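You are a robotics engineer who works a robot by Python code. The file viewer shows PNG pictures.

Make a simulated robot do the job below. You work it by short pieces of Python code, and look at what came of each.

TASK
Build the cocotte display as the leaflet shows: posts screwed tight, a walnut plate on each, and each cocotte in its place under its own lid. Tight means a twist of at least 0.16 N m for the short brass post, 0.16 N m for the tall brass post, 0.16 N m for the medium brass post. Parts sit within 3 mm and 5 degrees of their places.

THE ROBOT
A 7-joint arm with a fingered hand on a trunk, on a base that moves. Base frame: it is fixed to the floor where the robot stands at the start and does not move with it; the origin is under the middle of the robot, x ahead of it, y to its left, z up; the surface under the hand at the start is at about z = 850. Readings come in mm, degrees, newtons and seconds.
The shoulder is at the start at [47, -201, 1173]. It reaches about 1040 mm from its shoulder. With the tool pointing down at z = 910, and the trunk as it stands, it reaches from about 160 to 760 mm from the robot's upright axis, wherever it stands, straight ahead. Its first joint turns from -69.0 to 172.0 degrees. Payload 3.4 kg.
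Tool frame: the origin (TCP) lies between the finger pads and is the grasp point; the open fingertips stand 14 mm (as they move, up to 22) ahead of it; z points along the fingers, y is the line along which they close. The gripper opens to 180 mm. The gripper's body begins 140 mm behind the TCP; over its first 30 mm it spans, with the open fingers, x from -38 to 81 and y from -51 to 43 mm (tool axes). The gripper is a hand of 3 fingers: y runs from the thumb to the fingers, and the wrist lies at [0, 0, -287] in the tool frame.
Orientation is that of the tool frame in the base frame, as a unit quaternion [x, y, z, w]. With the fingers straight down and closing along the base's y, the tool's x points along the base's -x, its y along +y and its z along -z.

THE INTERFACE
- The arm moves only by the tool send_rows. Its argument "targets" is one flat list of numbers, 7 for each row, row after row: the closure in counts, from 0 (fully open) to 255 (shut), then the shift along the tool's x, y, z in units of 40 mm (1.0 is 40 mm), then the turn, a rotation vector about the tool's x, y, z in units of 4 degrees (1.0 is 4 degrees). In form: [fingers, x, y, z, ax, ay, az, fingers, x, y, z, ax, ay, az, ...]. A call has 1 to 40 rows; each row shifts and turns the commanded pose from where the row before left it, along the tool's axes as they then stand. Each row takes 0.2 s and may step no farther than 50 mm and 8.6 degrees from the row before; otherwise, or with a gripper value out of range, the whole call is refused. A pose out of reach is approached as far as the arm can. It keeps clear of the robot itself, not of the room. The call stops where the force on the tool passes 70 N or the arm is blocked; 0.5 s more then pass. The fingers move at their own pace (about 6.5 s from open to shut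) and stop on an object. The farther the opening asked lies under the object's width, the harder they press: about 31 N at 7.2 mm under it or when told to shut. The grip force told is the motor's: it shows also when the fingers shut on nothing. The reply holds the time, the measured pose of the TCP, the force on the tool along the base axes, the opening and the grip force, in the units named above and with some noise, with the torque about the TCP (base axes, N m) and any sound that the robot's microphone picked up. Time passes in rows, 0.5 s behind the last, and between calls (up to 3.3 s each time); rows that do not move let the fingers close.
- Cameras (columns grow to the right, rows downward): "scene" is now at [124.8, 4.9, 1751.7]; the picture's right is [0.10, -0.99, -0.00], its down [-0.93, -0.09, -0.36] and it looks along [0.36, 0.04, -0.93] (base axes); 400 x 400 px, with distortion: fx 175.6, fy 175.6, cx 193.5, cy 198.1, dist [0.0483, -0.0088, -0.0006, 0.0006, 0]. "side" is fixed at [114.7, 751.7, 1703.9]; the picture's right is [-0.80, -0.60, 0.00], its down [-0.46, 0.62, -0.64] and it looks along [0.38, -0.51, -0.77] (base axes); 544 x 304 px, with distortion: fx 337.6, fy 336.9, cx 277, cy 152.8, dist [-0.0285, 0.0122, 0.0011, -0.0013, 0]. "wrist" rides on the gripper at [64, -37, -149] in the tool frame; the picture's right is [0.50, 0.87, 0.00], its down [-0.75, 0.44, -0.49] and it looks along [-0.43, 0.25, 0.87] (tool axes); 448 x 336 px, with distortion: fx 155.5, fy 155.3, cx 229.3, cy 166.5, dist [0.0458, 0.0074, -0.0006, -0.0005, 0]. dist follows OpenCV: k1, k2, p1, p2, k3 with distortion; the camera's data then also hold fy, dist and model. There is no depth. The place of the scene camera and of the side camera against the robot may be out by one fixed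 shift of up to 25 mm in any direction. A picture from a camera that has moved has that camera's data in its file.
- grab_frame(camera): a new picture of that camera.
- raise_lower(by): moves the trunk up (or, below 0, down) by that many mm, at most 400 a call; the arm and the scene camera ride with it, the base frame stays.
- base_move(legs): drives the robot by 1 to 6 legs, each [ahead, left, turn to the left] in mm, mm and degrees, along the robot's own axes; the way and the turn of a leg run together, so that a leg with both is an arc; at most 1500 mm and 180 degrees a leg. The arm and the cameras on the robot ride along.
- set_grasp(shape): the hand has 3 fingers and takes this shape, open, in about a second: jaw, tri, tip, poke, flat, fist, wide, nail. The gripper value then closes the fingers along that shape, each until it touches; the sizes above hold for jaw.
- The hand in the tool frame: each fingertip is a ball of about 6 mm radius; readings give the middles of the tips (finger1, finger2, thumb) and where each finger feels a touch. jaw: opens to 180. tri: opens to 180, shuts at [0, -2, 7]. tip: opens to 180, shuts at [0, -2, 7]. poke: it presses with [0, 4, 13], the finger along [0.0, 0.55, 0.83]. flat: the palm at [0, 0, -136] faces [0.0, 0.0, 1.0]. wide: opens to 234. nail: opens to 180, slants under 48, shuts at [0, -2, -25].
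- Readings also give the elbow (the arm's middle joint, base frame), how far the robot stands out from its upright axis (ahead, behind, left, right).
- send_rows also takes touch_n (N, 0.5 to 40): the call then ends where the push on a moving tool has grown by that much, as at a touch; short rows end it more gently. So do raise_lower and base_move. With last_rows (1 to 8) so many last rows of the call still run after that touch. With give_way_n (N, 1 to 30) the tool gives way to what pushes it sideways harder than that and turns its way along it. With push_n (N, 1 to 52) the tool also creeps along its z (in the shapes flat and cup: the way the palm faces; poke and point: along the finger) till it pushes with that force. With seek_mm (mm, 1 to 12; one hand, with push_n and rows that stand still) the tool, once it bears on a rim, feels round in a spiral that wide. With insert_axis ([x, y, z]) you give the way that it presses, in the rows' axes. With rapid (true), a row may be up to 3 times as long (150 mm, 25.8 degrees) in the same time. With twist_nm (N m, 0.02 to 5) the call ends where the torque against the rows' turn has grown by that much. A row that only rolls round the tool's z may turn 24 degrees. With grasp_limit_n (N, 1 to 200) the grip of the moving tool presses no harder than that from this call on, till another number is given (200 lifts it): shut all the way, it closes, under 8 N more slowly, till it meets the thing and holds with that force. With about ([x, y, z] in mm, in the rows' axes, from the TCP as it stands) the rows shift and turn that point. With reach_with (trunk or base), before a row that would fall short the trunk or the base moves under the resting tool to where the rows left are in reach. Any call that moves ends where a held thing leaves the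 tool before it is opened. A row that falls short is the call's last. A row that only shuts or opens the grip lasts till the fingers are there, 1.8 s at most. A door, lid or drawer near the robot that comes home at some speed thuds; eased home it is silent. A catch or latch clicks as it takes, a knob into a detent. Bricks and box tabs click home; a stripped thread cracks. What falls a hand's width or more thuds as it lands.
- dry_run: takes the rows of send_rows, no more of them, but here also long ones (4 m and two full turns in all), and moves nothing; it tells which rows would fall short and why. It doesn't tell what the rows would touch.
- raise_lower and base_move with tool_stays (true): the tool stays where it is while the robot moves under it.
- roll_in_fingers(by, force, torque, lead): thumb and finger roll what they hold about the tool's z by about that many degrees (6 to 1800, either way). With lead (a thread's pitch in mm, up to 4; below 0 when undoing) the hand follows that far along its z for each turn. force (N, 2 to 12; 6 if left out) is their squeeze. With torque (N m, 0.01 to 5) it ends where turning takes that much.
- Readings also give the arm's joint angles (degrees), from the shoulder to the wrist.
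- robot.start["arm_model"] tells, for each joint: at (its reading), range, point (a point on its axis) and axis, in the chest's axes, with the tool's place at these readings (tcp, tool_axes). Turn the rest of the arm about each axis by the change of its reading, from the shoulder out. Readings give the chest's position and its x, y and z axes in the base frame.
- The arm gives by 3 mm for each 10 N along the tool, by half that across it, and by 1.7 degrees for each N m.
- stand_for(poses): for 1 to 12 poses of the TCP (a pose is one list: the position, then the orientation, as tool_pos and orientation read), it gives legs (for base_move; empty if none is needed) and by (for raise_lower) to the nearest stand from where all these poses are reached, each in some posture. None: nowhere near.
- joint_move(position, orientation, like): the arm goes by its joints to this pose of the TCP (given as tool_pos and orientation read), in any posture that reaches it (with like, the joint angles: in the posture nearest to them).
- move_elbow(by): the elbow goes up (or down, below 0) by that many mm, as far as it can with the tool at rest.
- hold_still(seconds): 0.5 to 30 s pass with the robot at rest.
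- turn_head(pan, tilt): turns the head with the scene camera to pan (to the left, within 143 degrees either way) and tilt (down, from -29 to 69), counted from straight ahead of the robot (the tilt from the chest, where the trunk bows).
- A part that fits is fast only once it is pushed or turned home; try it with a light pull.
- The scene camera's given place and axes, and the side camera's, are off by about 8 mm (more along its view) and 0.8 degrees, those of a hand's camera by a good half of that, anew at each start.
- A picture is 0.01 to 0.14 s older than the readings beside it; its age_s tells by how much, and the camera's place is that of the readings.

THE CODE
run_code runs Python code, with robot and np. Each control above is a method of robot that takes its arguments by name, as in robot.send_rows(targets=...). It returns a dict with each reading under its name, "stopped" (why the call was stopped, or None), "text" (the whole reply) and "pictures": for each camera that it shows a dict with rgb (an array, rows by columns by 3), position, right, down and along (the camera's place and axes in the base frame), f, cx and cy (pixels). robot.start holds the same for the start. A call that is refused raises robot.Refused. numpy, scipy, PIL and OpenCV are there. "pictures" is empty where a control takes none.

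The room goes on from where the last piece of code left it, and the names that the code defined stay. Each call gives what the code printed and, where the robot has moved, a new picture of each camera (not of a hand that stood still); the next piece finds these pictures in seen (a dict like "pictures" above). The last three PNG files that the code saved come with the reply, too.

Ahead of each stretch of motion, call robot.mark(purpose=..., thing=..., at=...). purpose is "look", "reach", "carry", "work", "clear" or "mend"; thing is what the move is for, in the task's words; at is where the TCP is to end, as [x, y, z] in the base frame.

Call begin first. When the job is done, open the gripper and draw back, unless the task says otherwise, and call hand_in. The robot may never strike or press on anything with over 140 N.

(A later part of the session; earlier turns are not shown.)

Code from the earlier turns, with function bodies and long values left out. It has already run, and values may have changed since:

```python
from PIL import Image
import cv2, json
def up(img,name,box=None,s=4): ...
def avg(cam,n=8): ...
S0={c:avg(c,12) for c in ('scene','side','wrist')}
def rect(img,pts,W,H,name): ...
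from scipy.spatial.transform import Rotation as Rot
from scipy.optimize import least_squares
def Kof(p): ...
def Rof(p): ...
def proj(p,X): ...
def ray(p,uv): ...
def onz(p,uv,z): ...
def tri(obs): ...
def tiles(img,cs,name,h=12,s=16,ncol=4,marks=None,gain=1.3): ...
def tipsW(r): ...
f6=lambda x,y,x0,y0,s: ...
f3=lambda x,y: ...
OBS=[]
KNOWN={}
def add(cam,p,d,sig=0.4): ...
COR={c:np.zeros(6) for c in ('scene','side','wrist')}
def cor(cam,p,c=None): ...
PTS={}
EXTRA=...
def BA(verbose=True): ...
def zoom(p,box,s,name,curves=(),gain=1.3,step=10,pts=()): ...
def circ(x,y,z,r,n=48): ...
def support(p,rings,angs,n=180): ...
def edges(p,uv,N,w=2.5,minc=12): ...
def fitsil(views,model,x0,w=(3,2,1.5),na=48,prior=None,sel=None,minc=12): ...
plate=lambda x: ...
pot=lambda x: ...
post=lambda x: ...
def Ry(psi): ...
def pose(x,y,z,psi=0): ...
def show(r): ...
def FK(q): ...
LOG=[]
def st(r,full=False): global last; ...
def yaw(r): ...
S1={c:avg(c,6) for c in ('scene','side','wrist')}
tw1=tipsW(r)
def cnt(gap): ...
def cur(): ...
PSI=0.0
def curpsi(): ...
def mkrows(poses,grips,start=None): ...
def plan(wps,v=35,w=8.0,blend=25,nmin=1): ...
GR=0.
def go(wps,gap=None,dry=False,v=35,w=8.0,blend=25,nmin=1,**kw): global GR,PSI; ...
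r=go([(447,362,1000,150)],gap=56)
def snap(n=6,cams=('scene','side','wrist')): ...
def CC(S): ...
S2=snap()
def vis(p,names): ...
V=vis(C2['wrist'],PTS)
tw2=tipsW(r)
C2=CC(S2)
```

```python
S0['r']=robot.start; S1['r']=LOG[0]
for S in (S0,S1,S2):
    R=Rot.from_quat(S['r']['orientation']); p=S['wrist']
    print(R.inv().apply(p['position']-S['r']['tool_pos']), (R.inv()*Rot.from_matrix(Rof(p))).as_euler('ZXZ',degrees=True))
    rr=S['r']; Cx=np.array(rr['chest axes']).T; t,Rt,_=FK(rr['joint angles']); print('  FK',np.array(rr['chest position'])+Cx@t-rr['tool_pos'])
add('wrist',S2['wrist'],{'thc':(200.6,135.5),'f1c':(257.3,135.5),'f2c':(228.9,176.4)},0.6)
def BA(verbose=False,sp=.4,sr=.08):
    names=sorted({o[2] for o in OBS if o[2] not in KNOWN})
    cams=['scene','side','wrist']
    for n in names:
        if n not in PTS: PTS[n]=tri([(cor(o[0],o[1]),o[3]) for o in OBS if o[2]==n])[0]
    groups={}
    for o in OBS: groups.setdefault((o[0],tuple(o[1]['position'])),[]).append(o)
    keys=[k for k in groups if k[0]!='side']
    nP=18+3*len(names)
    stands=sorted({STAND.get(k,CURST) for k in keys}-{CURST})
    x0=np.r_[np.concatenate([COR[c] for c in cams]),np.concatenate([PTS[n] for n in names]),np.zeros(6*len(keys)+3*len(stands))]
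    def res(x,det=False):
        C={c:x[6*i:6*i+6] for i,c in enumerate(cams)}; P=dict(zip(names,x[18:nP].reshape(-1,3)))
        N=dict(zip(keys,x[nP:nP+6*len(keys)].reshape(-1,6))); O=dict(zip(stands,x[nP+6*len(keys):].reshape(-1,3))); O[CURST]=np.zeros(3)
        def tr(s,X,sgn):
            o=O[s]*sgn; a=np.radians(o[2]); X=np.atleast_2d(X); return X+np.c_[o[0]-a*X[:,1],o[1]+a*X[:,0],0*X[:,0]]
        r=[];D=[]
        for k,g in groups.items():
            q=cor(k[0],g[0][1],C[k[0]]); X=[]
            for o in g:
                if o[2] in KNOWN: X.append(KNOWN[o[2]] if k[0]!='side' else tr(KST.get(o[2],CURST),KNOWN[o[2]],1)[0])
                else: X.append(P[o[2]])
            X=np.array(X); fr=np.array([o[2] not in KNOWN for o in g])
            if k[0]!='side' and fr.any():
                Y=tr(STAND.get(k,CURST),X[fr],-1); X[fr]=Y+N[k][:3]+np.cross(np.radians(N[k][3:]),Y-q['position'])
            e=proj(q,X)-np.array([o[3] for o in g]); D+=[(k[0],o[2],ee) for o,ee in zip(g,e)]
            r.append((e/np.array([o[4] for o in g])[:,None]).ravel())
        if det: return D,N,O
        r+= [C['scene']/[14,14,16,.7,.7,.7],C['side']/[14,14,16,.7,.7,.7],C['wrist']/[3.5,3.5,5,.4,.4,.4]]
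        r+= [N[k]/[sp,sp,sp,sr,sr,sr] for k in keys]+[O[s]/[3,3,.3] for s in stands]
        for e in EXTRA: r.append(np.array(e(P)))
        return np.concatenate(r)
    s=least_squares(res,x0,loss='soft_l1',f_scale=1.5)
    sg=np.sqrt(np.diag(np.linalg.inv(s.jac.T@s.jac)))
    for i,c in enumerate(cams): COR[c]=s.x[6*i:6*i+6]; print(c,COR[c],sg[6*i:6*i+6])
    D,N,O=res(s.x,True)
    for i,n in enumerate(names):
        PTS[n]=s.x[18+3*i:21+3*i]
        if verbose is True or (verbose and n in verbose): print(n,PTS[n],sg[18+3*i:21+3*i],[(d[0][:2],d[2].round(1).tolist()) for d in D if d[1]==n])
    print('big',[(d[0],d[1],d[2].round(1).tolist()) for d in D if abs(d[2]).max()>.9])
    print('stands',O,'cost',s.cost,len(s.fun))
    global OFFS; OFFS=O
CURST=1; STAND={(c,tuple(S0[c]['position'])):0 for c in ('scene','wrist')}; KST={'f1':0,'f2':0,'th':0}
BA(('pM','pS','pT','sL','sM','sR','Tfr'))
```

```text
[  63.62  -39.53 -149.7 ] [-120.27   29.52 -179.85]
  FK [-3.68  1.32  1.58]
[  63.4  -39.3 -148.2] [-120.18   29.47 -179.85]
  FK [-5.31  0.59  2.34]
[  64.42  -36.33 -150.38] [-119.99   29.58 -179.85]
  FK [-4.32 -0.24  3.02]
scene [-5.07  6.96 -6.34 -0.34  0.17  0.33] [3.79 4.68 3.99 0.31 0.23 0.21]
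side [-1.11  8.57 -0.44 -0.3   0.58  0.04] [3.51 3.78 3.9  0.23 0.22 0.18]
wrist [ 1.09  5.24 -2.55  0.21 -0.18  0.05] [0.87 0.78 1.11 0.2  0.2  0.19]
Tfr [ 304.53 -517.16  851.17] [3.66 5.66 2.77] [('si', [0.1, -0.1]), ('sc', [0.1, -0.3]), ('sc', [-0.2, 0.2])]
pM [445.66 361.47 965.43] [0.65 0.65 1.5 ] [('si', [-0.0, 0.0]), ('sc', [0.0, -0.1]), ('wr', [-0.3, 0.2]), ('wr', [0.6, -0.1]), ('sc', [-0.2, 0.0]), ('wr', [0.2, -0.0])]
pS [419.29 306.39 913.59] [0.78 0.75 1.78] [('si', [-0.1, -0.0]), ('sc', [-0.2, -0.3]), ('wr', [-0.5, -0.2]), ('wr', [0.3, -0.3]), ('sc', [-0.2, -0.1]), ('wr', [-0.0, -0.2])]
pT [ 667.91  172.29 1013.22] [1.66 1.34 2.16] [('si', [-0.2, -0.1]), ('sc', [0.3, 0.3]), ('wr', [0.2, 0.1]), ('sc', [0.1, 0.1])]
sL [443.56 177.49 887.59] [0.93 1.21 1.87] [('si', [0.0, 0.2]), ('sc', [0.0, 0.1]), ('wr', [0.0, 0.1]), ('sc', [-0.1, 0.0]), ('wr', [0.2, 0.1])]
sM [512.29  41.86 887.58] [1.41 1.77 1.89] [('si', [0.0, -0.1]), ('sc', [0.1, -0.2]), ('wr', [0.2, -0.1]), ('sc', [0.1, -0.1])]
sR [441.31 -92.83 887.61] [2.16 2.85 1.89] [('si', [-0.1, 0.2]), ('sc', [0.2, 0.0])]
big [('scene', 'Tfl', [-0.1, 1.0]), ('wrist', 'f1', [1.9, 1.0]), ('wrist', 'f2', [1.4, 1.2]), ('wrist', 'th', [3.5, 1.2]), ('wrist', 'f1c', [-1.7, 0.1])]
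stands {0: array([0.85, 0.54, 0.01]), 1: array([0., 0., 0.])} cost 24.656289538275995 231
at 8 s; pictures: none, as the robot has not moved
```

```python
for i in range(4):
    h=robot.hold_still(seconds=0.5); g=robot.grab_frame(camera='wrist')['pictures']['wrist']
    print(h['clock'],h['tool_pos'],h['orientation'],g['position'],g['along'].tolist(),h['force'],h['ft_torque'],h['robot x, y, heading'],h['chest position'],h['fingertips'])
print(r['pictures']['wrist']['position'],r['tool_pos'],r['orientation'])
```

```text
8.3 [445.0, 362.0, 1000.7] [0.966, -0.26, -0.002, -0.003] [ 519.3  360.2 1150.9] [-0.4955, 0.0062, -0.8686] [-0.4, 0.0, -0.5] [-0.01, 0.0, 0.0] [-0.1, 172.9, 0.4] [30.4, 168.2, 1176.5] [[29.8, 17.0, 7.2], [-29.9, 17.4, 7.4], [0.1, -34.8, 8.1]]
8.8 [444.9, 362.0, 1000.7] [0.966, -0.259, -0.002, -0.003] [ 519.2  360.2 1150.9] [-0.4955, 0.0062, -0.8686] [-0.5, -0.2, -0.3] [0.02, -0.01, 0.01] [-0.1, 172.9, 0.4] [30.4, 168.2, 1176.5] [[29.8, 17.0, 7.2], [-29.9, 17.4, 7.4], [0.1, -34.8, 8.1]]
9.3 [444.9, 362.0, 1000.7] [0.966, -0.259, -0.002, -0.003] [ 519.3  360.2 1150.9] [-0.4955, 0.0062, -0.8686] [0.8, -0.4, -0.2] [0.02, -0.01, 0.02] [-0.1, 172.9, 0.4] [30.4, 168.2, 1176.5] [[29.8, 17.0, 7.2], [-29.9, 17.4, 7.4], [0.1, -34.8, 8.1]]
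9.8 [445.0, 362.0, 1000.7] [0.966, -0.26, -0.002, -0.003] [ 519.3  360.1 1150.9] [-0.4955, 0.0062, -0.8686] [-0.7, -0.1, 0.2] [-0.02, 0.01, 0.0] [-0.1, 172.9, 0.4] [30.4, 168.2, 1176.5] [[29.8, 17.0, 7.2], [-29.9, 17.4, 7.4], [0.1, -34.8, 8.1]]
Traceback (most recent call last):
  File "code15", line 5, in <module>
    print(r['pictures']['wrist']['position'],r['tool_pos'],r['orientation'])
          ~~~~~~~~~~~~~^^^^^^^^^
KeyError: 'wrist'
at 10 s; pictures: scene, wrist, side
```

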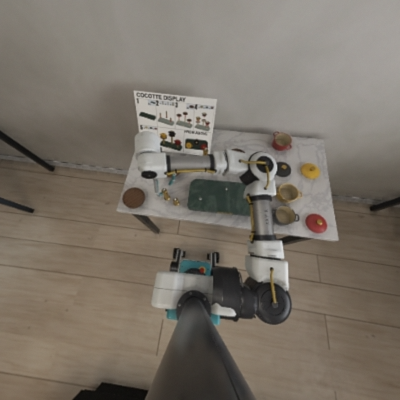

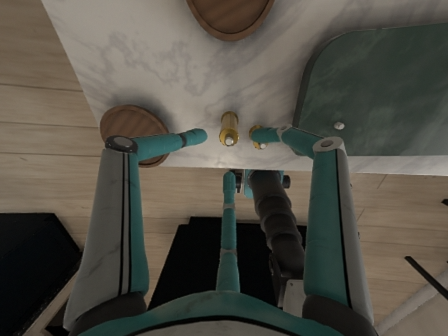

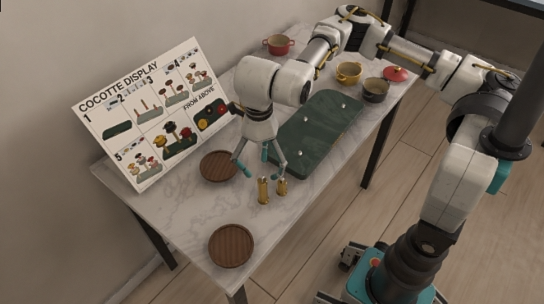

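```python
Mp=np.array([64.1,-37.,-149.]); MR=Rot.from_euler('ZXZ',[-120,29.5,-180],degrees=True)
def Hcam(S):
    p=S['wrist']; R=Rot.from_matrix(Rof(p))*MR.inv(); return np.array(p['position'])-R.apply(Mp),R
def Htool(S): return np.array(S['r']['tool_pos'],float),Rot.from_quat(S['r']['orientation'])
def wcam(S,H,c=None):
    q=dict(S['wrist']); q['position']=H[0]+H[1].apply(Mp); q['right'],q['down'],q['along']=(H[1]*MR).as_matrix().T
    return cor('wrist',q,c)
SN=[S0,S1,S2]
for S in SN: S['obs']=[]
for o in OBS:
    n=o[2]
    if n in KNOWN: S=SN[{'':0,'b':1,'c':2}[n[2:]]]; n={'f1':0,'f2':1,'th':2}[n[:2]]
    else: S=[S for S in SN if np.allclose(S[o[0]]['position'],o[1]['position'])][0]
    S['obs'].append((o[0],n,o[3],o[4]))
def ob(S,cam,d,sig=.5):
    if not any(S is s for s in SN): SN.append(S)
    S.setdefault('obs',[])
    for k,uv in d.items(): S['obs'].append((cam,k,np.array(uv,float),sig))
def CC(S): return {c:cor(c,S[c]) for c in ('scene','side','wrist') if c in S}
def BA(Hf=Hcam,verbose=(),sp=.4,sr=.08,keep=True):
    cams=['scene','side','wrist']
    names=sorted({o[1] for S in SN for o in S['obs'] if isinstance(o[1],str)})
    for n in names:
        if n not in PTS: PTS[n]=tri([(cor(o[0],S[o[0]]),o[2]) for S in SN for o in S['obs'] if o[1]==n])[0]
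    nP=18+3*len(names); H0=[Hf(S) for S in SN]
    x0=np.r_[np.concatenate([COR[c] for c in cams]),np.concatenate([PTS[n] for n in names]),np.zeros(6*len(SN))]
    def res(x,det=False):
        C={c:x[6*i:6*i+6] for i,c in enumerate(cams)}; P=dict(zip(names,x[18:nP].reshape(-1,3))); N=x[nP:].reshape(-1,6); r=[];D=[]
        for j,S in enumerate(SN):
            H=(H0[j][0]+N[j,:3],Rot.from_rotvec(np.radians(N[j,3:]))*H0[j][1]); tips=H[0]+H[1].apply(np.array(S['r']['fingertips']))
            for c in cams:
                g=[o for o in S['obs'] if o[0]==c]
                if not g: continue
                q=wcam(S,H,C[c]) if c=='wrist' else cor(c,S[c],C[c])
                e=proj(q,[P[o[1]] if isinstance(o[1],str) else tips[o[1]] for o in g])-np.array([o[2] for o in g])
                r.append((e/np.array([o[3] for o in g])[:,None]).ravel())
                if det: D+=[(j,c,o[1],ee) for o,ee in zip(g,e)]
        if det: return D,N
        r+= [C['scene']/[14,14,16,.7,.7,.7],C['side']/[14,14,16,.7,.7,.7],C['wrist']/[3.5,3.5,5,.4,.4,.4],(N/[sp,sp,sp,sr,sr,sr]).ravel()]
        for e in EXTRA: r.append(np.array(e(P)))
        return np.concatenate(r)
    s=least_squares(res,x0,loss='soft_l1',f_scale=1.5); sg=np.sqrt(np.diag(np.linalg.inv(s.jac.T@s.jac))); D,N=res(s.x,True)
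    for i,c in enumerate(cams):
        if keep: COR[c]=s.x[6*i:6*i+6]
        print(c,s.x[6*i:6*i+6],sg[6*i:6*i+6])
    for i,n in enumerate(names):
        if keep: PTS[n]=s.x[18+3*i:21+3*i]
        if n in verbose: print(n,s.x[18+3*i:21+3*i],sg[18+3*i:21+3*i])
    print('big',[(d[0],d[1],d[2],d[3].round(1).tolist()) for d in D if abs(d[3]).max()>.9]); print('cost',s.cost,len(s.fun))
KP=('pM','pS','pT','sL','sM','sR','Tfr')
BA(Htool,KP,keep=False); BA(Hcam,KP)
def hs(H): 
    z=H[1].apply([0,0,1]);x=H[1].apply([-1,0,0]); return H[0].round(1),np.degrees(z[:2]).round(2),round(float(np.degrees(np.arctan2(x[1],x[0]))),1)
for S in SN: print(hs(Hcam(S)),hs(Htool(S)))
```

```text
scene [-6.13  9.71 -5.27 -0.11  0.15  0.42] [3.56 4.56 2.7  0.28 0.21 0.15]
side [ 1.79  9.22 -1.15 -0.29  0.38  0.23] [3.26 3.68 3.01 0.22 0.19 0.16]
wrist [ 1.34  5.53 -3.15  0.08 -0.26 -0.01] [0.75 0.76 0.93 0.19 0.17 0.16]
Tfr [ 304.12 -513.63  851.12] [2.84 4.24 2.42]
pM [445.91 362.68 965.87] [0.6  0.59 1.29]
pS [419.62 307.82 913.93] [0.69 0.64 1.52]
pT [ 666.92  173.59 1014.75] [1.42 0.92 2.01]
sL [443.85 179.22 887.56] [0.73 0.83 1.54]
sM [512.2   43.48 887.56] [1.07 1.16 1.56]
sR [441.18 -91.15 887.58] [1.73 2.08 1.56]
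big [(0, 'scene', 'Tfl', [-0.1, 1.1]), (0, 'wrist', 2, [1.0, 0.1])]
cost 18.187830937387186 216
scene [-4.68  7.28 -7.02 -0.3   0.18  0.43] [3.57 4.6  2.72 0.29 0.21 0.15]
side [ 0.3   7.71 -0.85 -0.3   0.54  0.17] [3.28 3.7  3.06 0.22 0.2  0.16]
wrist [ 1.74  6.08 -3.6   0.24 -0.31  0.09] [0.78 0.77 0.95 0.19 0.18 0.16]
Tfr [ 303.07 -516.79  851.88] [2.85 4.28 2.43]
pM [445.52 361.2  966.53] [0.61 0.63 1.31]
pS [419.04 306.19 914.64] [0.69 0.66 1.54]
pT [ 666.87  171.67 1014.91] [1.43 0.93 2.05]
sL [443.06 177.26 888.52] [0.73 0.83 1.54]
sM [511.49  41.45 888.51] [1.07 1.18 1.56]
sR [440.41 -93.19 888.54] [1.74 2.09 1.57]
big [(0, 'scene', 'Tfl', [-0.0, 1.0]), (0, 'wrist', 2, [1.0, 0.4]), (2, 'wrist', 0, [-1.2, 0.3])]
cost 21.611612282094672 216
(array([ 586.2,  146.4, 1109. ]), array([-0.02,  0.07]), 0.0) (array([ 585.9,  148.6, 1108.3]), array([0., 0.]), -0.1)
(array([ 587.5,  318.6, 1107.1]), array([-0.06,  0.05]), 0.1) (array([ 587. ,  320.7, 1107.9]), array([0., 0.]), 0.0)
(array([ 444.6,  360.9, 1002.1]), array([-0.21,  0.32]), 149.8) (array([ 444.9,  361.7, 1000.6]), array([-0.13,  0.39]), 150.0)
at 10 s; pictures: none, as the robot has not moved
```

```python
BA(Htool)
def CC(S):
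    d={c:cor(c,S[c]) for c in ('scene','side') if c in S}; d['wrist']=wcam(S,Htool(S)); return d
def grip(gap=0,n=1,**kw):
    global GR
    GR=cnt(gap); r=st(robot.send_rows(targets=[GR,0,0,0,0,0,0]*n,**kw)); print('   tips',r['fingertips']); return r
last=h
r=go([(445.9,362.6,917,150)],gap=38,v=25)
S3=snap(); C3=CC(S3)
zoom(C3['wrist'],(170,100,290,230),9,'a.png',pts=proj(C3['wrist'],np.vstack([tipsW(r),PTS['pM'],PTS['pS']])),curves=[circ(*PTS['pM'][:2],PTS['pM'][2]-14,13),circ(*PTS['pM'][:2],852,16.5)])
```

```text
scene [-6.13  9.71 -5.27 -0.11  0.15  0.42] [3.56 4.56 2.7  0.28 0.21 0.15]
side [ 1.79  9.22 -1.15 -0.29  0.38  0.23] [3.26 3.68 3.01 0.22 0.19 0.16]
wrist [ 1.34  5.53 -3.15  0.08 -0.26 -0.01] [0.75 0.76 0.93 0.19 0.17 0.16]
big [(0, 'scene', 'Tfl', [-0.1, 1.1]), (0, 'wrist', 2, [1.0, 0.1])]
cost 18.187830936822735 216
6 rows
t 11.6 pos [447.6, 361.4, 918.3] yaw 150.3 tilt [ 0.16 -0.28] F [0.5, -0.4, 0.3] T [0.0, 0.01, 0.01] gap 38.2 gf 0.1 stopped None
   q [97.2, 1.0, -86.7, 104.8, 92.5, -93.0, -136.3] elbow [431.5, -4.5, 1191.6] base [-0.1, 172.9, 0.4] chest [30.5, 168.3, 1173.9]
    {"joints allow a turn about the tool's z of": [310.0, -30.0]}
at 12 s; pictures: scene, wrist, side, a.png
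```

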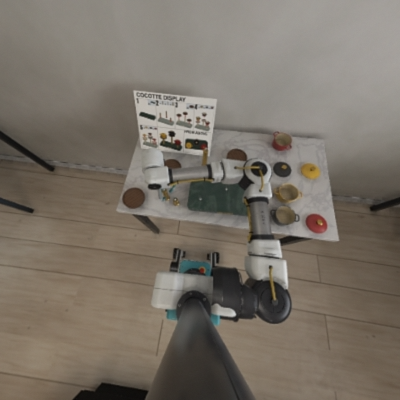

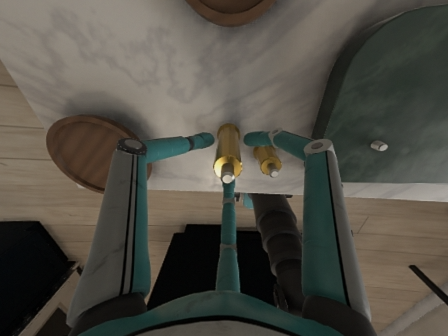

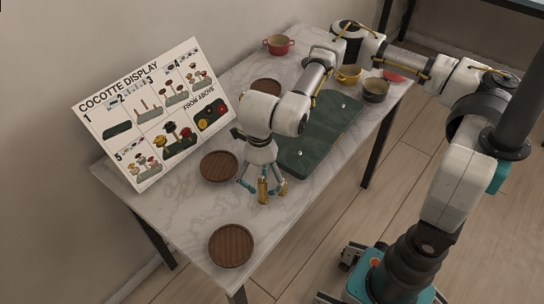

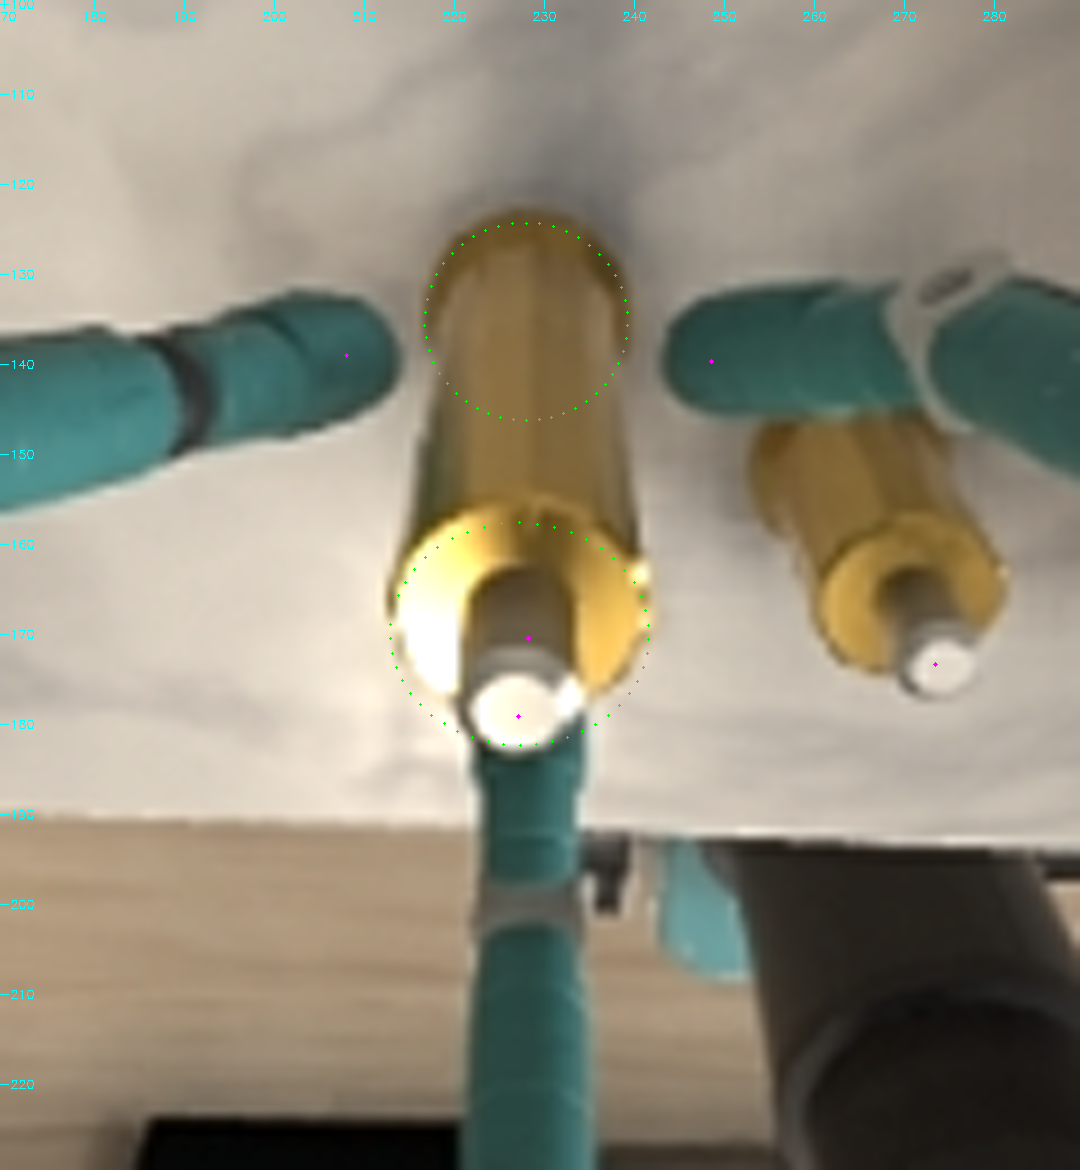

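```python
ob(S3,'wrist',{'pM':(226.8,178.7),'pS':(274.2,173.5),2:(207.6,138.9),0:(249.3,139.2)},.5)
BA(Htool,KP)
# commanded pose so far
def advance(CM,rows):
    p,R=CM
    for a in np.array(rows).reshape(-1,7):
        p=p+R.apply(a[1:4]*40); R=R*Rot.from_rotvec(np.radians(a[4:]*4))
    return p,R
def rel(CM,A,B):  # move CM by the tool-frame step that takes A to B
    return CM[0]+CM[1].apply(A[1].inv().apply(B[0]-A[0])),CM[1]*A[1].inv()*B[1]
CMD=rel((np.array([447,362,1000.]),Ry(150)),(np.array(h['tool_pos']),Rot.from_quat(h['orientation'])),(np.array([445.9,362.6,917]),Ry(150)))
print(hs(CMD))
def meas(): return np.array(last['tool_pos'],float),Rot.from_quat(last['orientation'])
def cur(): return CMD
def curpsi():
    y=hs(CMD)[2]; return y+360*round((PSI-y)/360)
def send(rows,full=False,**kw):
    global CMD,GR
    r=robot.send_rows(targets=rows,**kw); GR=rows[-7]; st(r,full)
    CMD=advance(CMD,rows)
    if r['stopped'] or 'push_n' in kw or 'give_way_n' in kw: CMD=meas()
    else: print('   meas-cmd',(meas()[0]-CMD[0]).round(1))
    return r
def go(wps,gap=None,dry=False,v=35,w=8.0,blend=25,nmin=1,tail=0,full=False,**kw):
    global PSI
    Q=plan(wps,v,w,blend,nmin); g=GR if gap is None else cnt(gap)
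    rows=mkrows([(q[:3],Ry(q[3])) for q in Q],[g]*len(Q))+[g,0,0,0,0,0,0]*tail
    if dry:
        r=robot.dry_run(targets=rows); print(len(Q),r.get('text',r)); return
    print(len(Q),'rows'); r=send(rows,full,**kw); PSI=Q[-1,3]; return r
d=PTS['pM'][:2]-np.array(last['tool_pos'][:2]); print(d)
r=go([(CMD[0][0]+d[0],CMD[0][1]+d[1],CMD[0][2],150)],gap=33,nmin=2)
r=grip(0,2,grasp_limit_n=20); print(r['text'])
```

```text
scene [-6.29  8.83 -5.08 -0.17  0.16  0.42] [3.54 4.49 2.66 0.28 0.21 0.15]
side [ 1.17  8.67 -0.8  -0.32  0.41  0.21] [3.23 3.65 2.95 0.22 0.19 0.15]
wrist [ 1.21  5.86 -2.7   0.17 -0.24  0.01] [0.63 0.64 0.89 0.17 0.16 0.16]
Tfr [ 303.99 -513.55  851.19] [2.81 4.19 2.32]
pM [445.95 362.86 965.6 ] [0.59 0.48 1.11]
pS [419.7  307.63 914.35] [0.65 0.57 1.32]
pT [ 666.9   173.59 1014.53] [1.4 0.9 2. ]
sL [443.8  179.27 887.5 ] [0.73 0.82 1.48]
sM [512.11  43.54 887.49] [1.05 1.13 1.5 ]
sR [441.11 -91.12 887.51] [1.72 2.07 1.51]
big [(0, 'scene', 'Tfl', [-0.1, 1.1])]
cost 20.315275709359266 230
(array([448.1, 362. , 916.3]), array([ 0.13, -0.39]), 150.1)
[-1.65  1.46]
2 rows
t 12.6 pos [443.6, 363.4, 918.3] yaw 150.0 tilt [ 0.11 -0.03] F [0.1, -0.2, 0.4] T [0.01, 0.04, -0.02] gap 33.1 gf 0.0 stopped None
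   q [97.1, 0.8, -86.7, 104.9, 92.5, -92.9, -135.6] elbow [429.5, -5.5, 1186.5] base [-0.1, 172.9, 0.4] chest [30.4, 168.3, 1173.9]
    {"joints allow a turn about the tool's z of": [310.0, -30.0]}
   meas-cmd [-2.8 -0.1  2. ]
t 13.9 pos [443.7, 363.5, 918.1] yaw 150.0 tilt [ 0.11 -0.03] F [-0.6, -0.1, 0.1] T [-0.02, 0.0, 0.03] gap 23.6 gf 14.4 stopped None
   q [97.0, 0.8, -86.8, 104.9, 92.5, -92.9, -135.5] elbow [428.7, -3.9, 1190.9] base [-0.1, 172.9, 0.4] chest [30.6, 168.4, 1173.9]
    {'mean force': [0.1, -0.05, 0.39], 'touch': [[12.2, 6.8, 7.6], [-10.9, 6.2, 7.1], [0.1, -13.1, 6.2]], "joints allow a turn about the tool's z of": [310.0, -30.0]}
   tips [[14.9, 8.8, 7.6], [-13.0, 7.7, 6.8], [0.1, -16.8, 6.4]]
clock: 13.9
tool_pos: [443.7, 363.5, 918.1]
orientation: [0.966, -0.259, 0.001, 0.0]
force: [-0.6, -0.1, 0.1]
mean force: [0.1, -0.05, 0.39]
ft_torque: [-0.02, 0.0, 0.03]
finger_gap: 23.6
grasp_force: 14.4
shape: jaw
fingertips: [[14.9, 8.8, 7.6], [-13.0, 7.7, 6.8], [0.1, -16.8, 6.4]]
touch: [[12.2, 6.8, 7.6], [-10.9, 6.2, 7.1], [0.1, -13.1, 6.2]]
joint angles: [97.0, 0.8, -86.8, 104.9, 92.5, -92.9, -135.5]
elbow: [428.7, -3.9, 1190.9]
joints allow a turn about the tool's z of: [310.0, -30.0]
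trunk travel left (down, up): [-281.0, 261.0]
robot x, y, heading: [-0.1, 172.9, 0.4]
stands out: [544.0, 261.0, 258.0, 263.0]
chest position: [30.6, 168.4, 1173.9]
chest axes: [[0.9957, 0.002, -0.0931], [-0.0019, 1.0, 0.0012], [0.0931, -0.001, 0.9957]]
head pan, tilt: [5.8, 68.8]
at 14 s; pictures: scene, wrist, side
```

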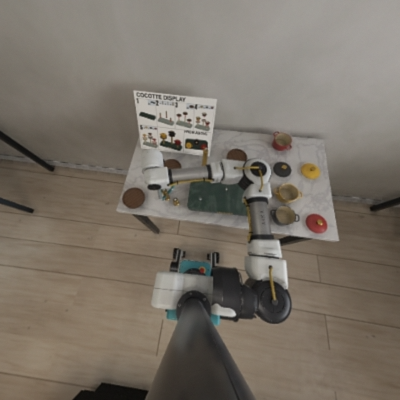

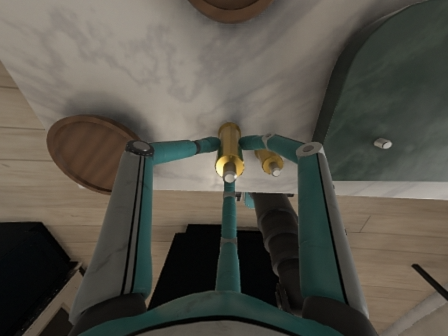

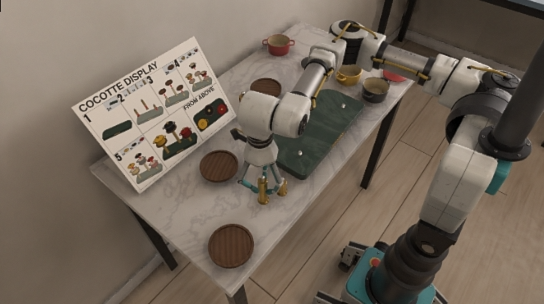

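```python
S4=snap()
robot.mark(purpose='carry',thing='medium brass post',at=[444,179,955])
p=CMD[0]
r=go([(p[0],p[1],1005,150),(444.5,179.3,1005,160),(444.5,179.3,972,160)],v=30,blend=22,tail=2)
print(r['fingertips'])
S5=snap(); C5=CC(S5); C4=CC(S4)
def axis(S,zs): H=Htool(S); return H[0]+H[1].apply([[0,0,z] for z in zs])
def tcirc(S,z,rad,x=0,y=0): H=Htool(S); return H[0]+H[1].apply(circ(x,y,z,rad))
a=zoom(C4['wrist'],(195,110,265,195),10,None,pts=proj(C4['wrist'],axis(S4,[-47.5])),curves=[tcirc(S4,-30,13),tcirc(S4,66,16.5)])
b=zoom(C5['wrist'],(195,110,265,195),10,None,pts=proj(C5['wrist'],np.vstack([axis(S5,[-47.5]),PTS['sL']])),curves=[tcirc(S5,-30,13),tcirc(S5,66,16.5)])
Image.fromarray(np.hstack([a,b])).save('a.png')
zoom(C5['side'],(265,95,335,175),12,'b.png',pts=proj(C5['side'],np.vstack([axis(S5,[-47.5]),PTS['sL']])),curves=[tcirc(S5,-30,13),tcirc(S5,66,16.5)])
```

```text
13 rows
t 17.0 pos [442.3, 179.1, 972.9] yaw 159.9 tilt [-0.02 -0.11] F [0.0, 0.2, -2.8] T [0.01, 0.0, 0.03] gap 23.7 gf 20.1 stopped None
   q [98.3, 27.3, -77.8, 126.2, 100.2, -99.5, -149.8] elbow [403.4, -177.8, 1198.2] base [-0.1, 172.9, 0.4] chest [31.2, 167.5, 1175.0]
    {'mean force': [-0.02, 0.06, -2.17], 'touch': [[12.9, 7.4, 6.3], [-11.5, 5.9, 6.8], [-0.6, -13.0, 5.9]], "joints allow a turn about the tool's z of": [360.0, -20.0]}
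   meas-cmd [-2.2 -0.2  0.9]
[[14.9, 8.8, 7.6], [-13.0, 7.7, 6.8], [0.1, -16.8, 6.4]]
at 17 s; pictures: scene, wrist, side, a.png, b.png
```

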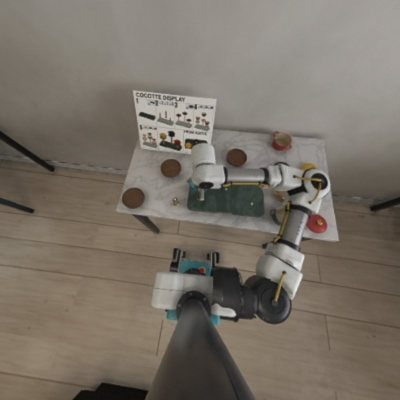

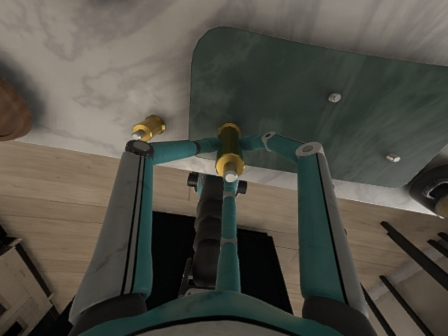

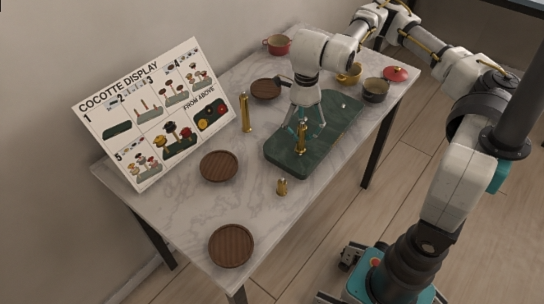

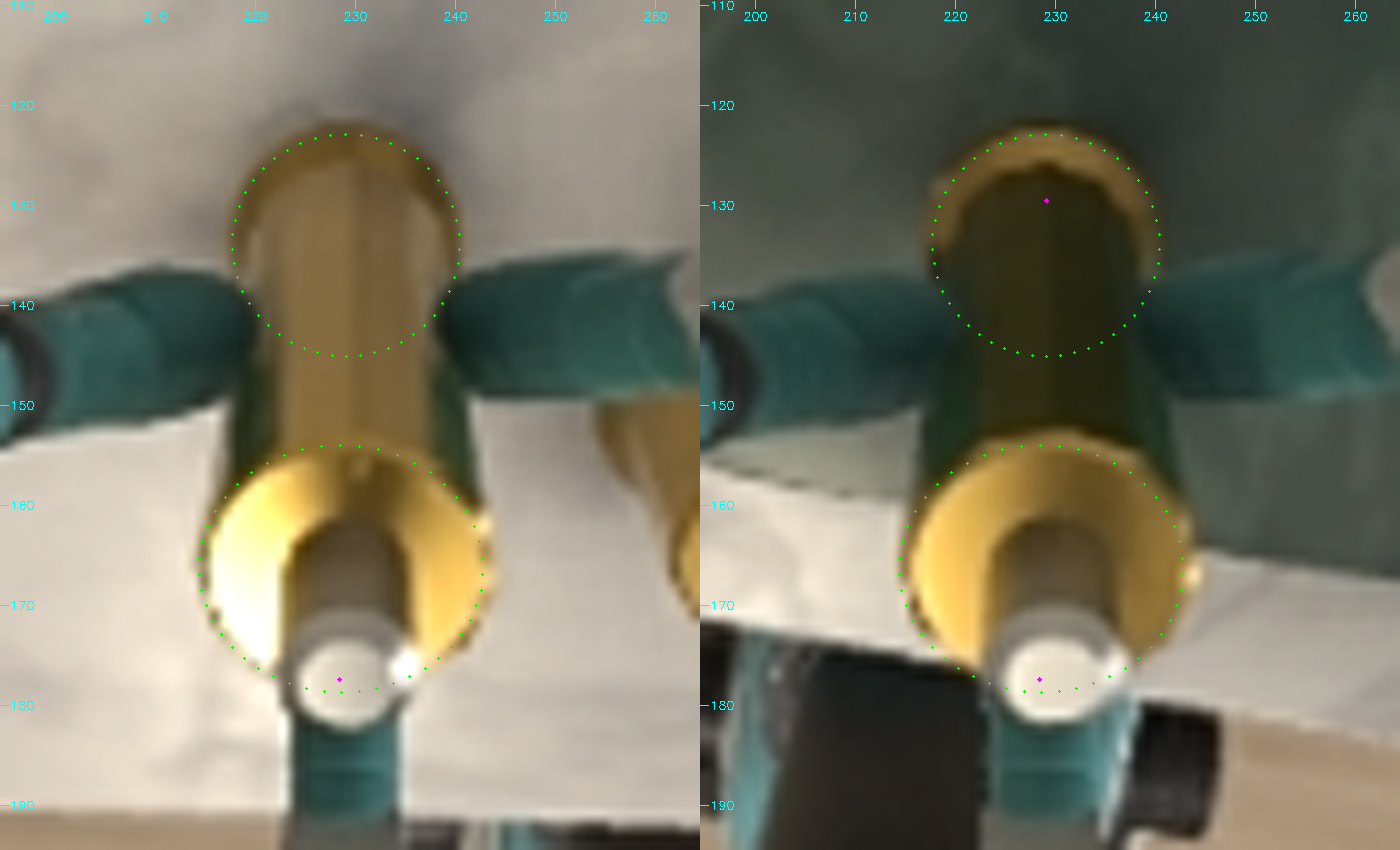

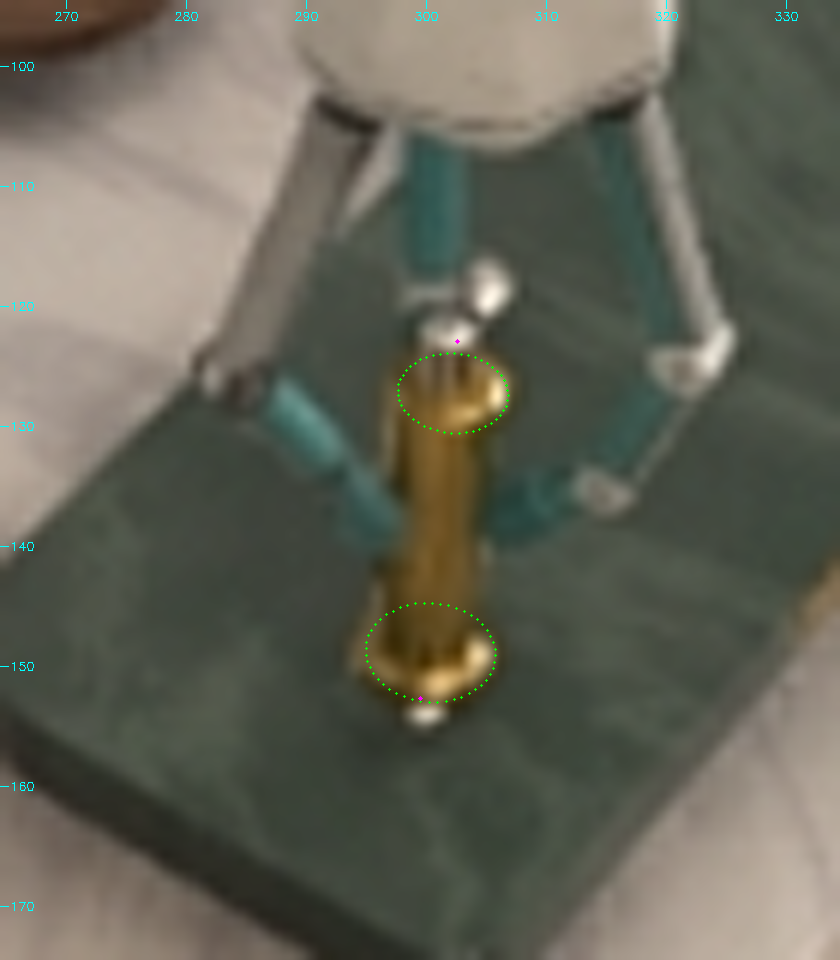

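```python
def blob(p,uv,h=11,thr=.3):
    u,v=int(round(uv[0])),int(round(uv[1])); t=p['rgb'][v-h:v+h+1,u-h:u+h+1,0].astype(np.float32)
    t=cv2.resize(t,None,fx=8,fy=8,interpolation=cv2.INTER_CUBIC); bg=np.median(t); m=(t>bg+32).astype(np.uint8)
    n,lab,stt,cen=cv2.connectedComponentsWithStats(m); i=1+np.argmin([np.hypot(*(c-8*(h+.5)))-np.sqrt(s[4]) for c,s in zip(cen[1:],stt[1:])])
    hull=cv2.convexHull(np.argwhere(lab==i)[:,::-1].astype(np.int32)); M=cv2.moments(hull)
    return np.array([(M['m10']/M['m00']+.5)/8-.5+u-h,(M['m01']/M['m00']+.5)/8-.5+v-h])
T=[]
for S,ns in ((S3,['sL']),(S4,['sL']),(S5,['sM','sR'])):
    C=CC(S)
    for n in ns:
        uv=proj(C['wrist'],PTS[n])[0]; b=blob(S['wrist'],uv,14); print(n,uv,b); ob(S,'wrist',{n:b},.6)
        u,v=b.round().astype(int); T.append(zoom(C['wrist'],(u-14,v-14,u+15,v+15),12,None,pts=[b],curves=[circ(*PTS[n][:2],PTS[n][2]+5,5,24),circ(*PTS[n][:2],PTS[n][2]-5,5,24)],step=5))
Image.fromarray(np.hstack(T)).save('a.png')
BA(Hcam,KP,keep=False,sp=.6,sr=.12); BA(Htool,KP,sp=.6,sr=.12)
for S in SN: print(hs(Hcam(S)),hs(Htool(S)))
```

```text
sL [377.94 145.56] [379.36 146.14]
sL [382.86 141.83] [386.56 143.99]
sM [334.69  96.69] [334.62  97.5 ]
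sR [392.81 157.09] [393.6  158.31]
scene [-4.83  6.62 -6.32 -0.32  0.2   0.36] [3.57 4.56 2.7  0.28 0.21 0.15]
side [ 0.29  7.68  0.39 -0.29  0.54  0.11] [3.16 3.65 3.15 0.22 0.18 0.16]
wrist [ 1.53  6.26 -2.91  0.29 -0.3   0.02] [0.67 0.65 0.9  0.18 0.16 0.16]
Tfr [ 304.31 -517.12  851.98] [2.77 4.09 2.38]
pM [445.75 360.99 966.02] [0.65 0.61 1.2 ]
pS [419.38 305.77 914.59] [0.69 0.64 1.36]
pT [ 666.96  171.75 1014.91] [1.44 0.95 2.05]
sL [443.51 177.08 888.91] [0.67 0.9  1.35]
sM [512.13  41.53 888.89] [0.81 1.03 1.37]
sR [440.99 -93.66 888.94] [1.23 1.64 1.37]
big [(0, 'scene', 'Tfl', [-0.0, 1.0]), (2, 'wrist', 0, [-0.9, 0.2]), (4, 'wrist', 'sL', [-0.9, 0.0])]
cost 27.228520821378805 250
scene [-7.13  7.5  -4.67 -0.24  0.22  0.38] [3.55 4.53 2.64 0.28 0.21 0.15]
side [ 0.19  9.    0.67 -0.27  0.49  0.13] [3.15 3.61 3.03 0.22 0.18 0.16]
wrist [ 1.24  6.01 -2.52  0.24 -0.23 -0.03] [0.64 0.64 0.88 0.18 0.16 0.16]
Tfr [ 304.54 -513.83  851.98] [2.74 4.06 2.37]
pM [445.83 362.52 965.91] [0.63 0.54 1.18]
pS [419.61 307.3  914.72] [0.67 0.6  1.36]
pT [ 666.44  173.66 1014.97] [1.42 0.95 2.01]
sL [443.65 178.95 889.57] [0.67 0.89 1.31]
sM [511.63  44.22 889.54] [0.81 1.02 1.34]
sR [440.69 -90.74 889.59] [1.22 1.59 1.34]
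big [(0, 'scene', 'Tfl', [-0.1, 1.0])]
cost 24.024787007411128 250
(array([ 586.2,  146.4, 1109. ]), array([-0.02,  0.07]), 0.0) (array([ 585.9,  148.6, 1108.3]), array([0., 0.]), -0.1)
(array([ 587.5,  318.6, 1107.1]), array([-0.06,  0.05]), 0.1) (array([ 587. ,  320.7, 1107.9]), array([0., 0.]), 0.0)
(array([ 444.6,  360.9, 1002.1]), array([-0.21,  0.32]), 149.8) (array([ 444.9,  361.7, 1000.6]), array([-0.13,  0.39]), 150.0)
(array([446.6, 360.5, 916.9]), array([ 0.1 , -0.21]), 150.4) (array([447.6, 361.4, 918.3]), array([ 0.16, -0.28]), 150.3)
(array([446. , 361.6, 916.7]), array([ 0.17, -0.14]), 149.8) (array([443.7, 363.5, 918.1]), array([ 0.11, -0.03]), 150.0)
(array([443.1, 176.9, 973.6]), array([ 0.06, -0.01]), 159.9) (array([442.3, 179.1, 972.9]), array([-0.02, -0.11]), 159.9)
at 17 s; pictures: a.png
```

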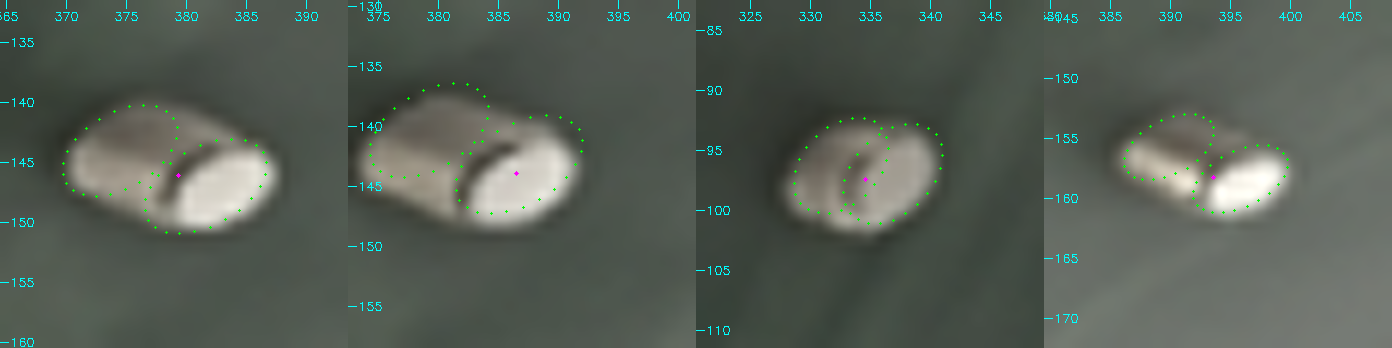

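```python
def setob(S,cam,n,uv,sig=.5):
    S['obs']=[o for o in S['obs'] if not(o[0]==cam and o[1]==n)]; ob(S,cam,{n:uv},sig)
setob(S3,'wrist','sL',(378.6,145.5)); setob(S4,'wrist','sL',(382.7,143.0)); setob(S5,'wrist','sR',(393.0,157.3)); setob(S5,'wrist','sM',(334.3,97.3))
CO=np.array([-.4,1.7,0])
def Hav(S):
    a,b=Htool(S),Hcam(S); return (a[0]+b[0]+CO)/2,Rot.concatenate([a[1],b[1]]).mean()
def CC(S):
    d={c:cor(c,S[c]) for c in ('scene','side') if c in S}; d['wrist']=wcam(S,Hav(S)); return d
def axis(S,zs): H=Hav(S); return H[0]+H[1].apply([[0,0,z] for z in zs])
def tcirc(S,z,rad,x=0,y=0,n=48): H=Hav(S); return H[0]+H[1].apply(circ(x,y,z,rad,n))
BA(Hav,KP,sp=.6,sr=.12)
print(hs(Hav(S5)),axis(S5,[68]),hs(CMD))
```

```text
scene [-6.02  8.11 -5.94 -0.24  0.15  0.38] [3.57 4.52 2.65 0.28 0.21 0.15]
side [ 0.72  8.79 -1.1  -0.32  0.46  0.16] [3.12 3.64 3.06 0.22 0.18 0.16]
wrist [ 1.32  6.03 -2.95  0.21 -0.24  0.01] [0.65 0.64 0.89 0.17 0.16 0.16]
Tfr [ 303.93 -514.4   851.55] [2.74 4.04 2.35]
pM [445.49 362.92 965.67] [0.63 0.53 1.17]
pS [419.18 307.64 914.33] [0.67 0.6  1.34]
pT [ 666.76  173.61 1014.59] [1.43 0.94 2.04]
sL [443.37 179.07 887.61] [0.64 0.87 1.28]
sM [511.86  43.31 887.61] [0.78 0.98 1.31]
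sR [441.22 -91.88 887.63] [1.18 1.57 1.31]
big [(0, 'scene', 'Tfl', [-0.1, 1.0]), (0, 'wrist', 2, [0.9, -0.1])]
cost 20.462608426350204 250
(array([442.5, 178.8, 973.3]), array([ 0.02, -0.06]), 159.9) [[442.54 178.76 905.27]] (array([444.5, 179.3, 972. ]), array([-0., -0.]), 160.0)
at 17 s; pictures: none, as the robot has not moved
```

```python
r=go([(445.3,179.6,966,160),(445.3,179.6,948,160)],v=2.2,blend=2,touch_n=3,full=True)
S6=snap(); print(hs(Hav(S6)))
```

```text
14 rows
t 19.3 pos [443.4, 179.3, 963.2] yaw 159.9 tilt [-0.02 -0.11] F [-0.3, -1.2, -1.3] T [0.02, 0.01, -0.02] gap 23.7 gf 20.2 stopped stopped in row 9: the force on the tool changed by as much as was asked; the commanded pose now lies on the row's line, as far along as the tool got
   q [97.2, 27.4, -78.6, 126.4, 98.7, -99.0, -149.9] elbow [404.0, -179.8, 1190.9] base [-0.2, 172.9, 0.4] chest [31.0, 167.6, 1175.0]
    {'touch': [[12.2, 7.0, 7.7], [-10.7, 5.8, 6.8], [-0.6, -13.8, 5.9]], "joints allow a turn about the tool's z of": [360.0, -20.0], 'stopped in row 9': "the force on the tool changed by as much as was asked; the commanded pose now lies on the row's line, as far along as the tool got"}
clock: 19.3
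tool_pos: [443.4, 179.3, 963.2]
orientation: [0.985, -0.175, 0.0, 0.001]
force: [-0.3, -1.2, -1.3]
ft_torque: [0.02, 0.01, -0.02]
finger_gap: 23.7
grasp_force: 20.2
shape: jaw
fingertips: [[14.9, 8.8, 7.6], [-13.0, 7.7, 6.8], [0.1, -16.8, 6.4]]
touch: [[12.2, 7.0, 7.7], [-10.7, 5.8, 6.8], [-0.6, -13.8, 5.9]]
joint angles: [97.2, 27.4, -78.6, 126.4, 98.7, -99.0, -149.9]
elbow: [404.0, -179.8, 1190.9]
joints allow a turn about the tool's z of: [360.0, -20.0]
trunk travel left (down, up): [-281.0, 261.0]
robot x, y, heading: [-0.2, 172.9, 0.4]
stands out: [541.0, 260.0, 252.0, 423.0]
chest position: [31.0, 167.6, 1175.0]
chest axes: [[0.9956, 0.0021, -0.0932], [-0.0019, 1.0, 0.0029], [0.0932, -0.0027, 0.9956]]
head pan, tilt: [5.8, 68.8]
stopped in row 9: the force on the tool changed by as much as was asked; the commanded pose now lies on the row's line, as far along as the tool got
(array([442.8, 179.5, 962.9]), array([ 0.01, -0.12]), 159.9)
at 19 s; pictures: scene, wrist, side
```

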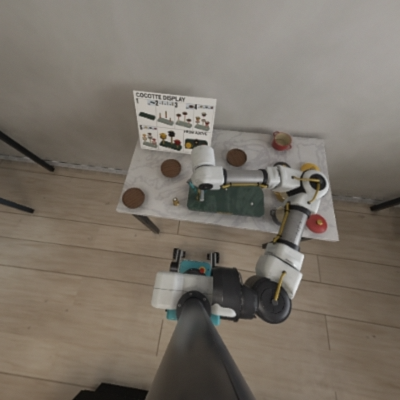

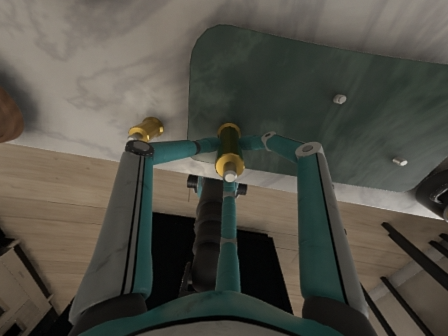

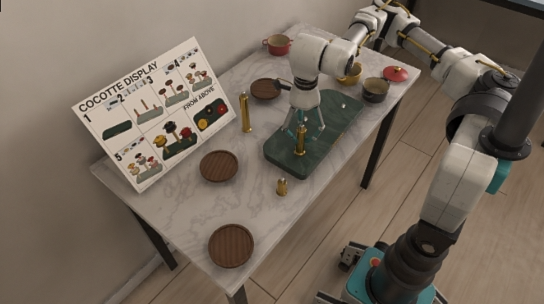

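```python
r=send([GR,0,0,0,0,0,0]*5,full=True,push_n=6,seek_mm=4)
S7=snap(); print(hs(Hav(S7))); C7=CC(S7); C6=CC(S6)
def postview(Ss,top,foot,stud,box=(195,110,265,195),name='a.png'):
    A=[];B=[]
    for S in Ss:
        C=CC(S); cv=[tcirc(S,top+17.5,13),tcirc(S,foot-2,17)]
        A.append(zoom(C['wrist'],box,8,None,pts=proj(C['wrist'],axis(S,[top])),curves=cv))
        u,v=proj(C['side'],PTS[stud])[0].round().astype(int)
        B.append(zoom(C['side'],(u-35,v-60,u+35,v+15),8,None,pts=proj(C['side'],np.vstack([axis(S,[top]),PTS[stud]])),curves=cv))
    Image.fromarray(np.vstack([np.hstack(A),np.hstack(B)])).save(name)
postview([S6,S7],-47.5,68,'sL')
```

```text
t 24.4 pos [441.8, 176.7, 956.1] yaw 160.0 tilt [ 0.34 -0.06] F [0.1, -0.4, 0.5] T [-0.03, -0.01, 0.03] gap 23.7 gf 20.1 stopped stopped in row 5: it sank and bears again, or is held from two sides; the commanded pose is now the measured one
   q [96.5, 27.4, -79.0, 127.0, 97.6, -99.0, -149.5] elbow [404.1, -181.7, 1185.6] base [-0.2, 172.9, 0.4] chest [30.7, 167.2, 1175.0]
    {'mean force': [0.08, -0.25, 1.44], 'touch': [[11.5, 6.4, 7.6], [-10.3, 5.9, 7.4], [-0.5, -13.1, 5.8]], "joints allow a turn about the tool's z of": [360.0, -20.0], 'the tool went since the first touch': [-1.3, -1.7, -5.6], 'stopped in row 5': 'it sank and bears again, or is held from two sides; the commanded pose is now the measured one'}
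clock: 24.4
tool_pos: [441.8, 176.7, 956.1]
orientation: [0.985, -0.174, 0.003, 0.0]
force: [0.1, -0.4, 0.5]
mean force: [0.08, -0.25, 1.44]
ft_torque: [-0.03, -0.01, 0.03]
finger_gap: 23.7
grasp_force: 20.1
shape: jaw
fingertips: [[14.9, 8.8, 7.6], [-12.7, 6.9, 7.6], [0.1, -16.8, 6.4]]
touch: [[11.5, 6.4, 7.6], [-10.3, 5.9, 7.4], [-0.5, -13.1, 5.8]]
joint angles: [96.5, 27.4, -79.0, 127.0, 97.6, -99.0, -149.5]
elbow: [404.1, -181.7, 1185.6]
joints allow a turn about the tool's z of: [360.0, -20.0]
the tool went since the first touch: [-1.3, -1.7, -5.6]
trunk travel left (down, up): [-281.0, 261.0]
robot x, y, heading: [-0.2, 172.9, 0.4]
stands out: [539.0, 260.0, 252.0, 424.0]
chest position: [30.7, 167.2, 1175.0]
chest axes: [[0.9957, 0.0022, -0.093], [-0.0019, 1.0, 0.0033], [0.093, -0.0031, 0.9957]]
head pan, tilt: [5.8, 68.8]
stopped in row 5: it sank and bears again, or is held from two sides; the commanded pose is now the measured one
(array([442. , 178.1, 956. ]), array([ 0.37, -0.13]), 159.9)
at 24 s; pictures: scene, wrist, side, a.png
```

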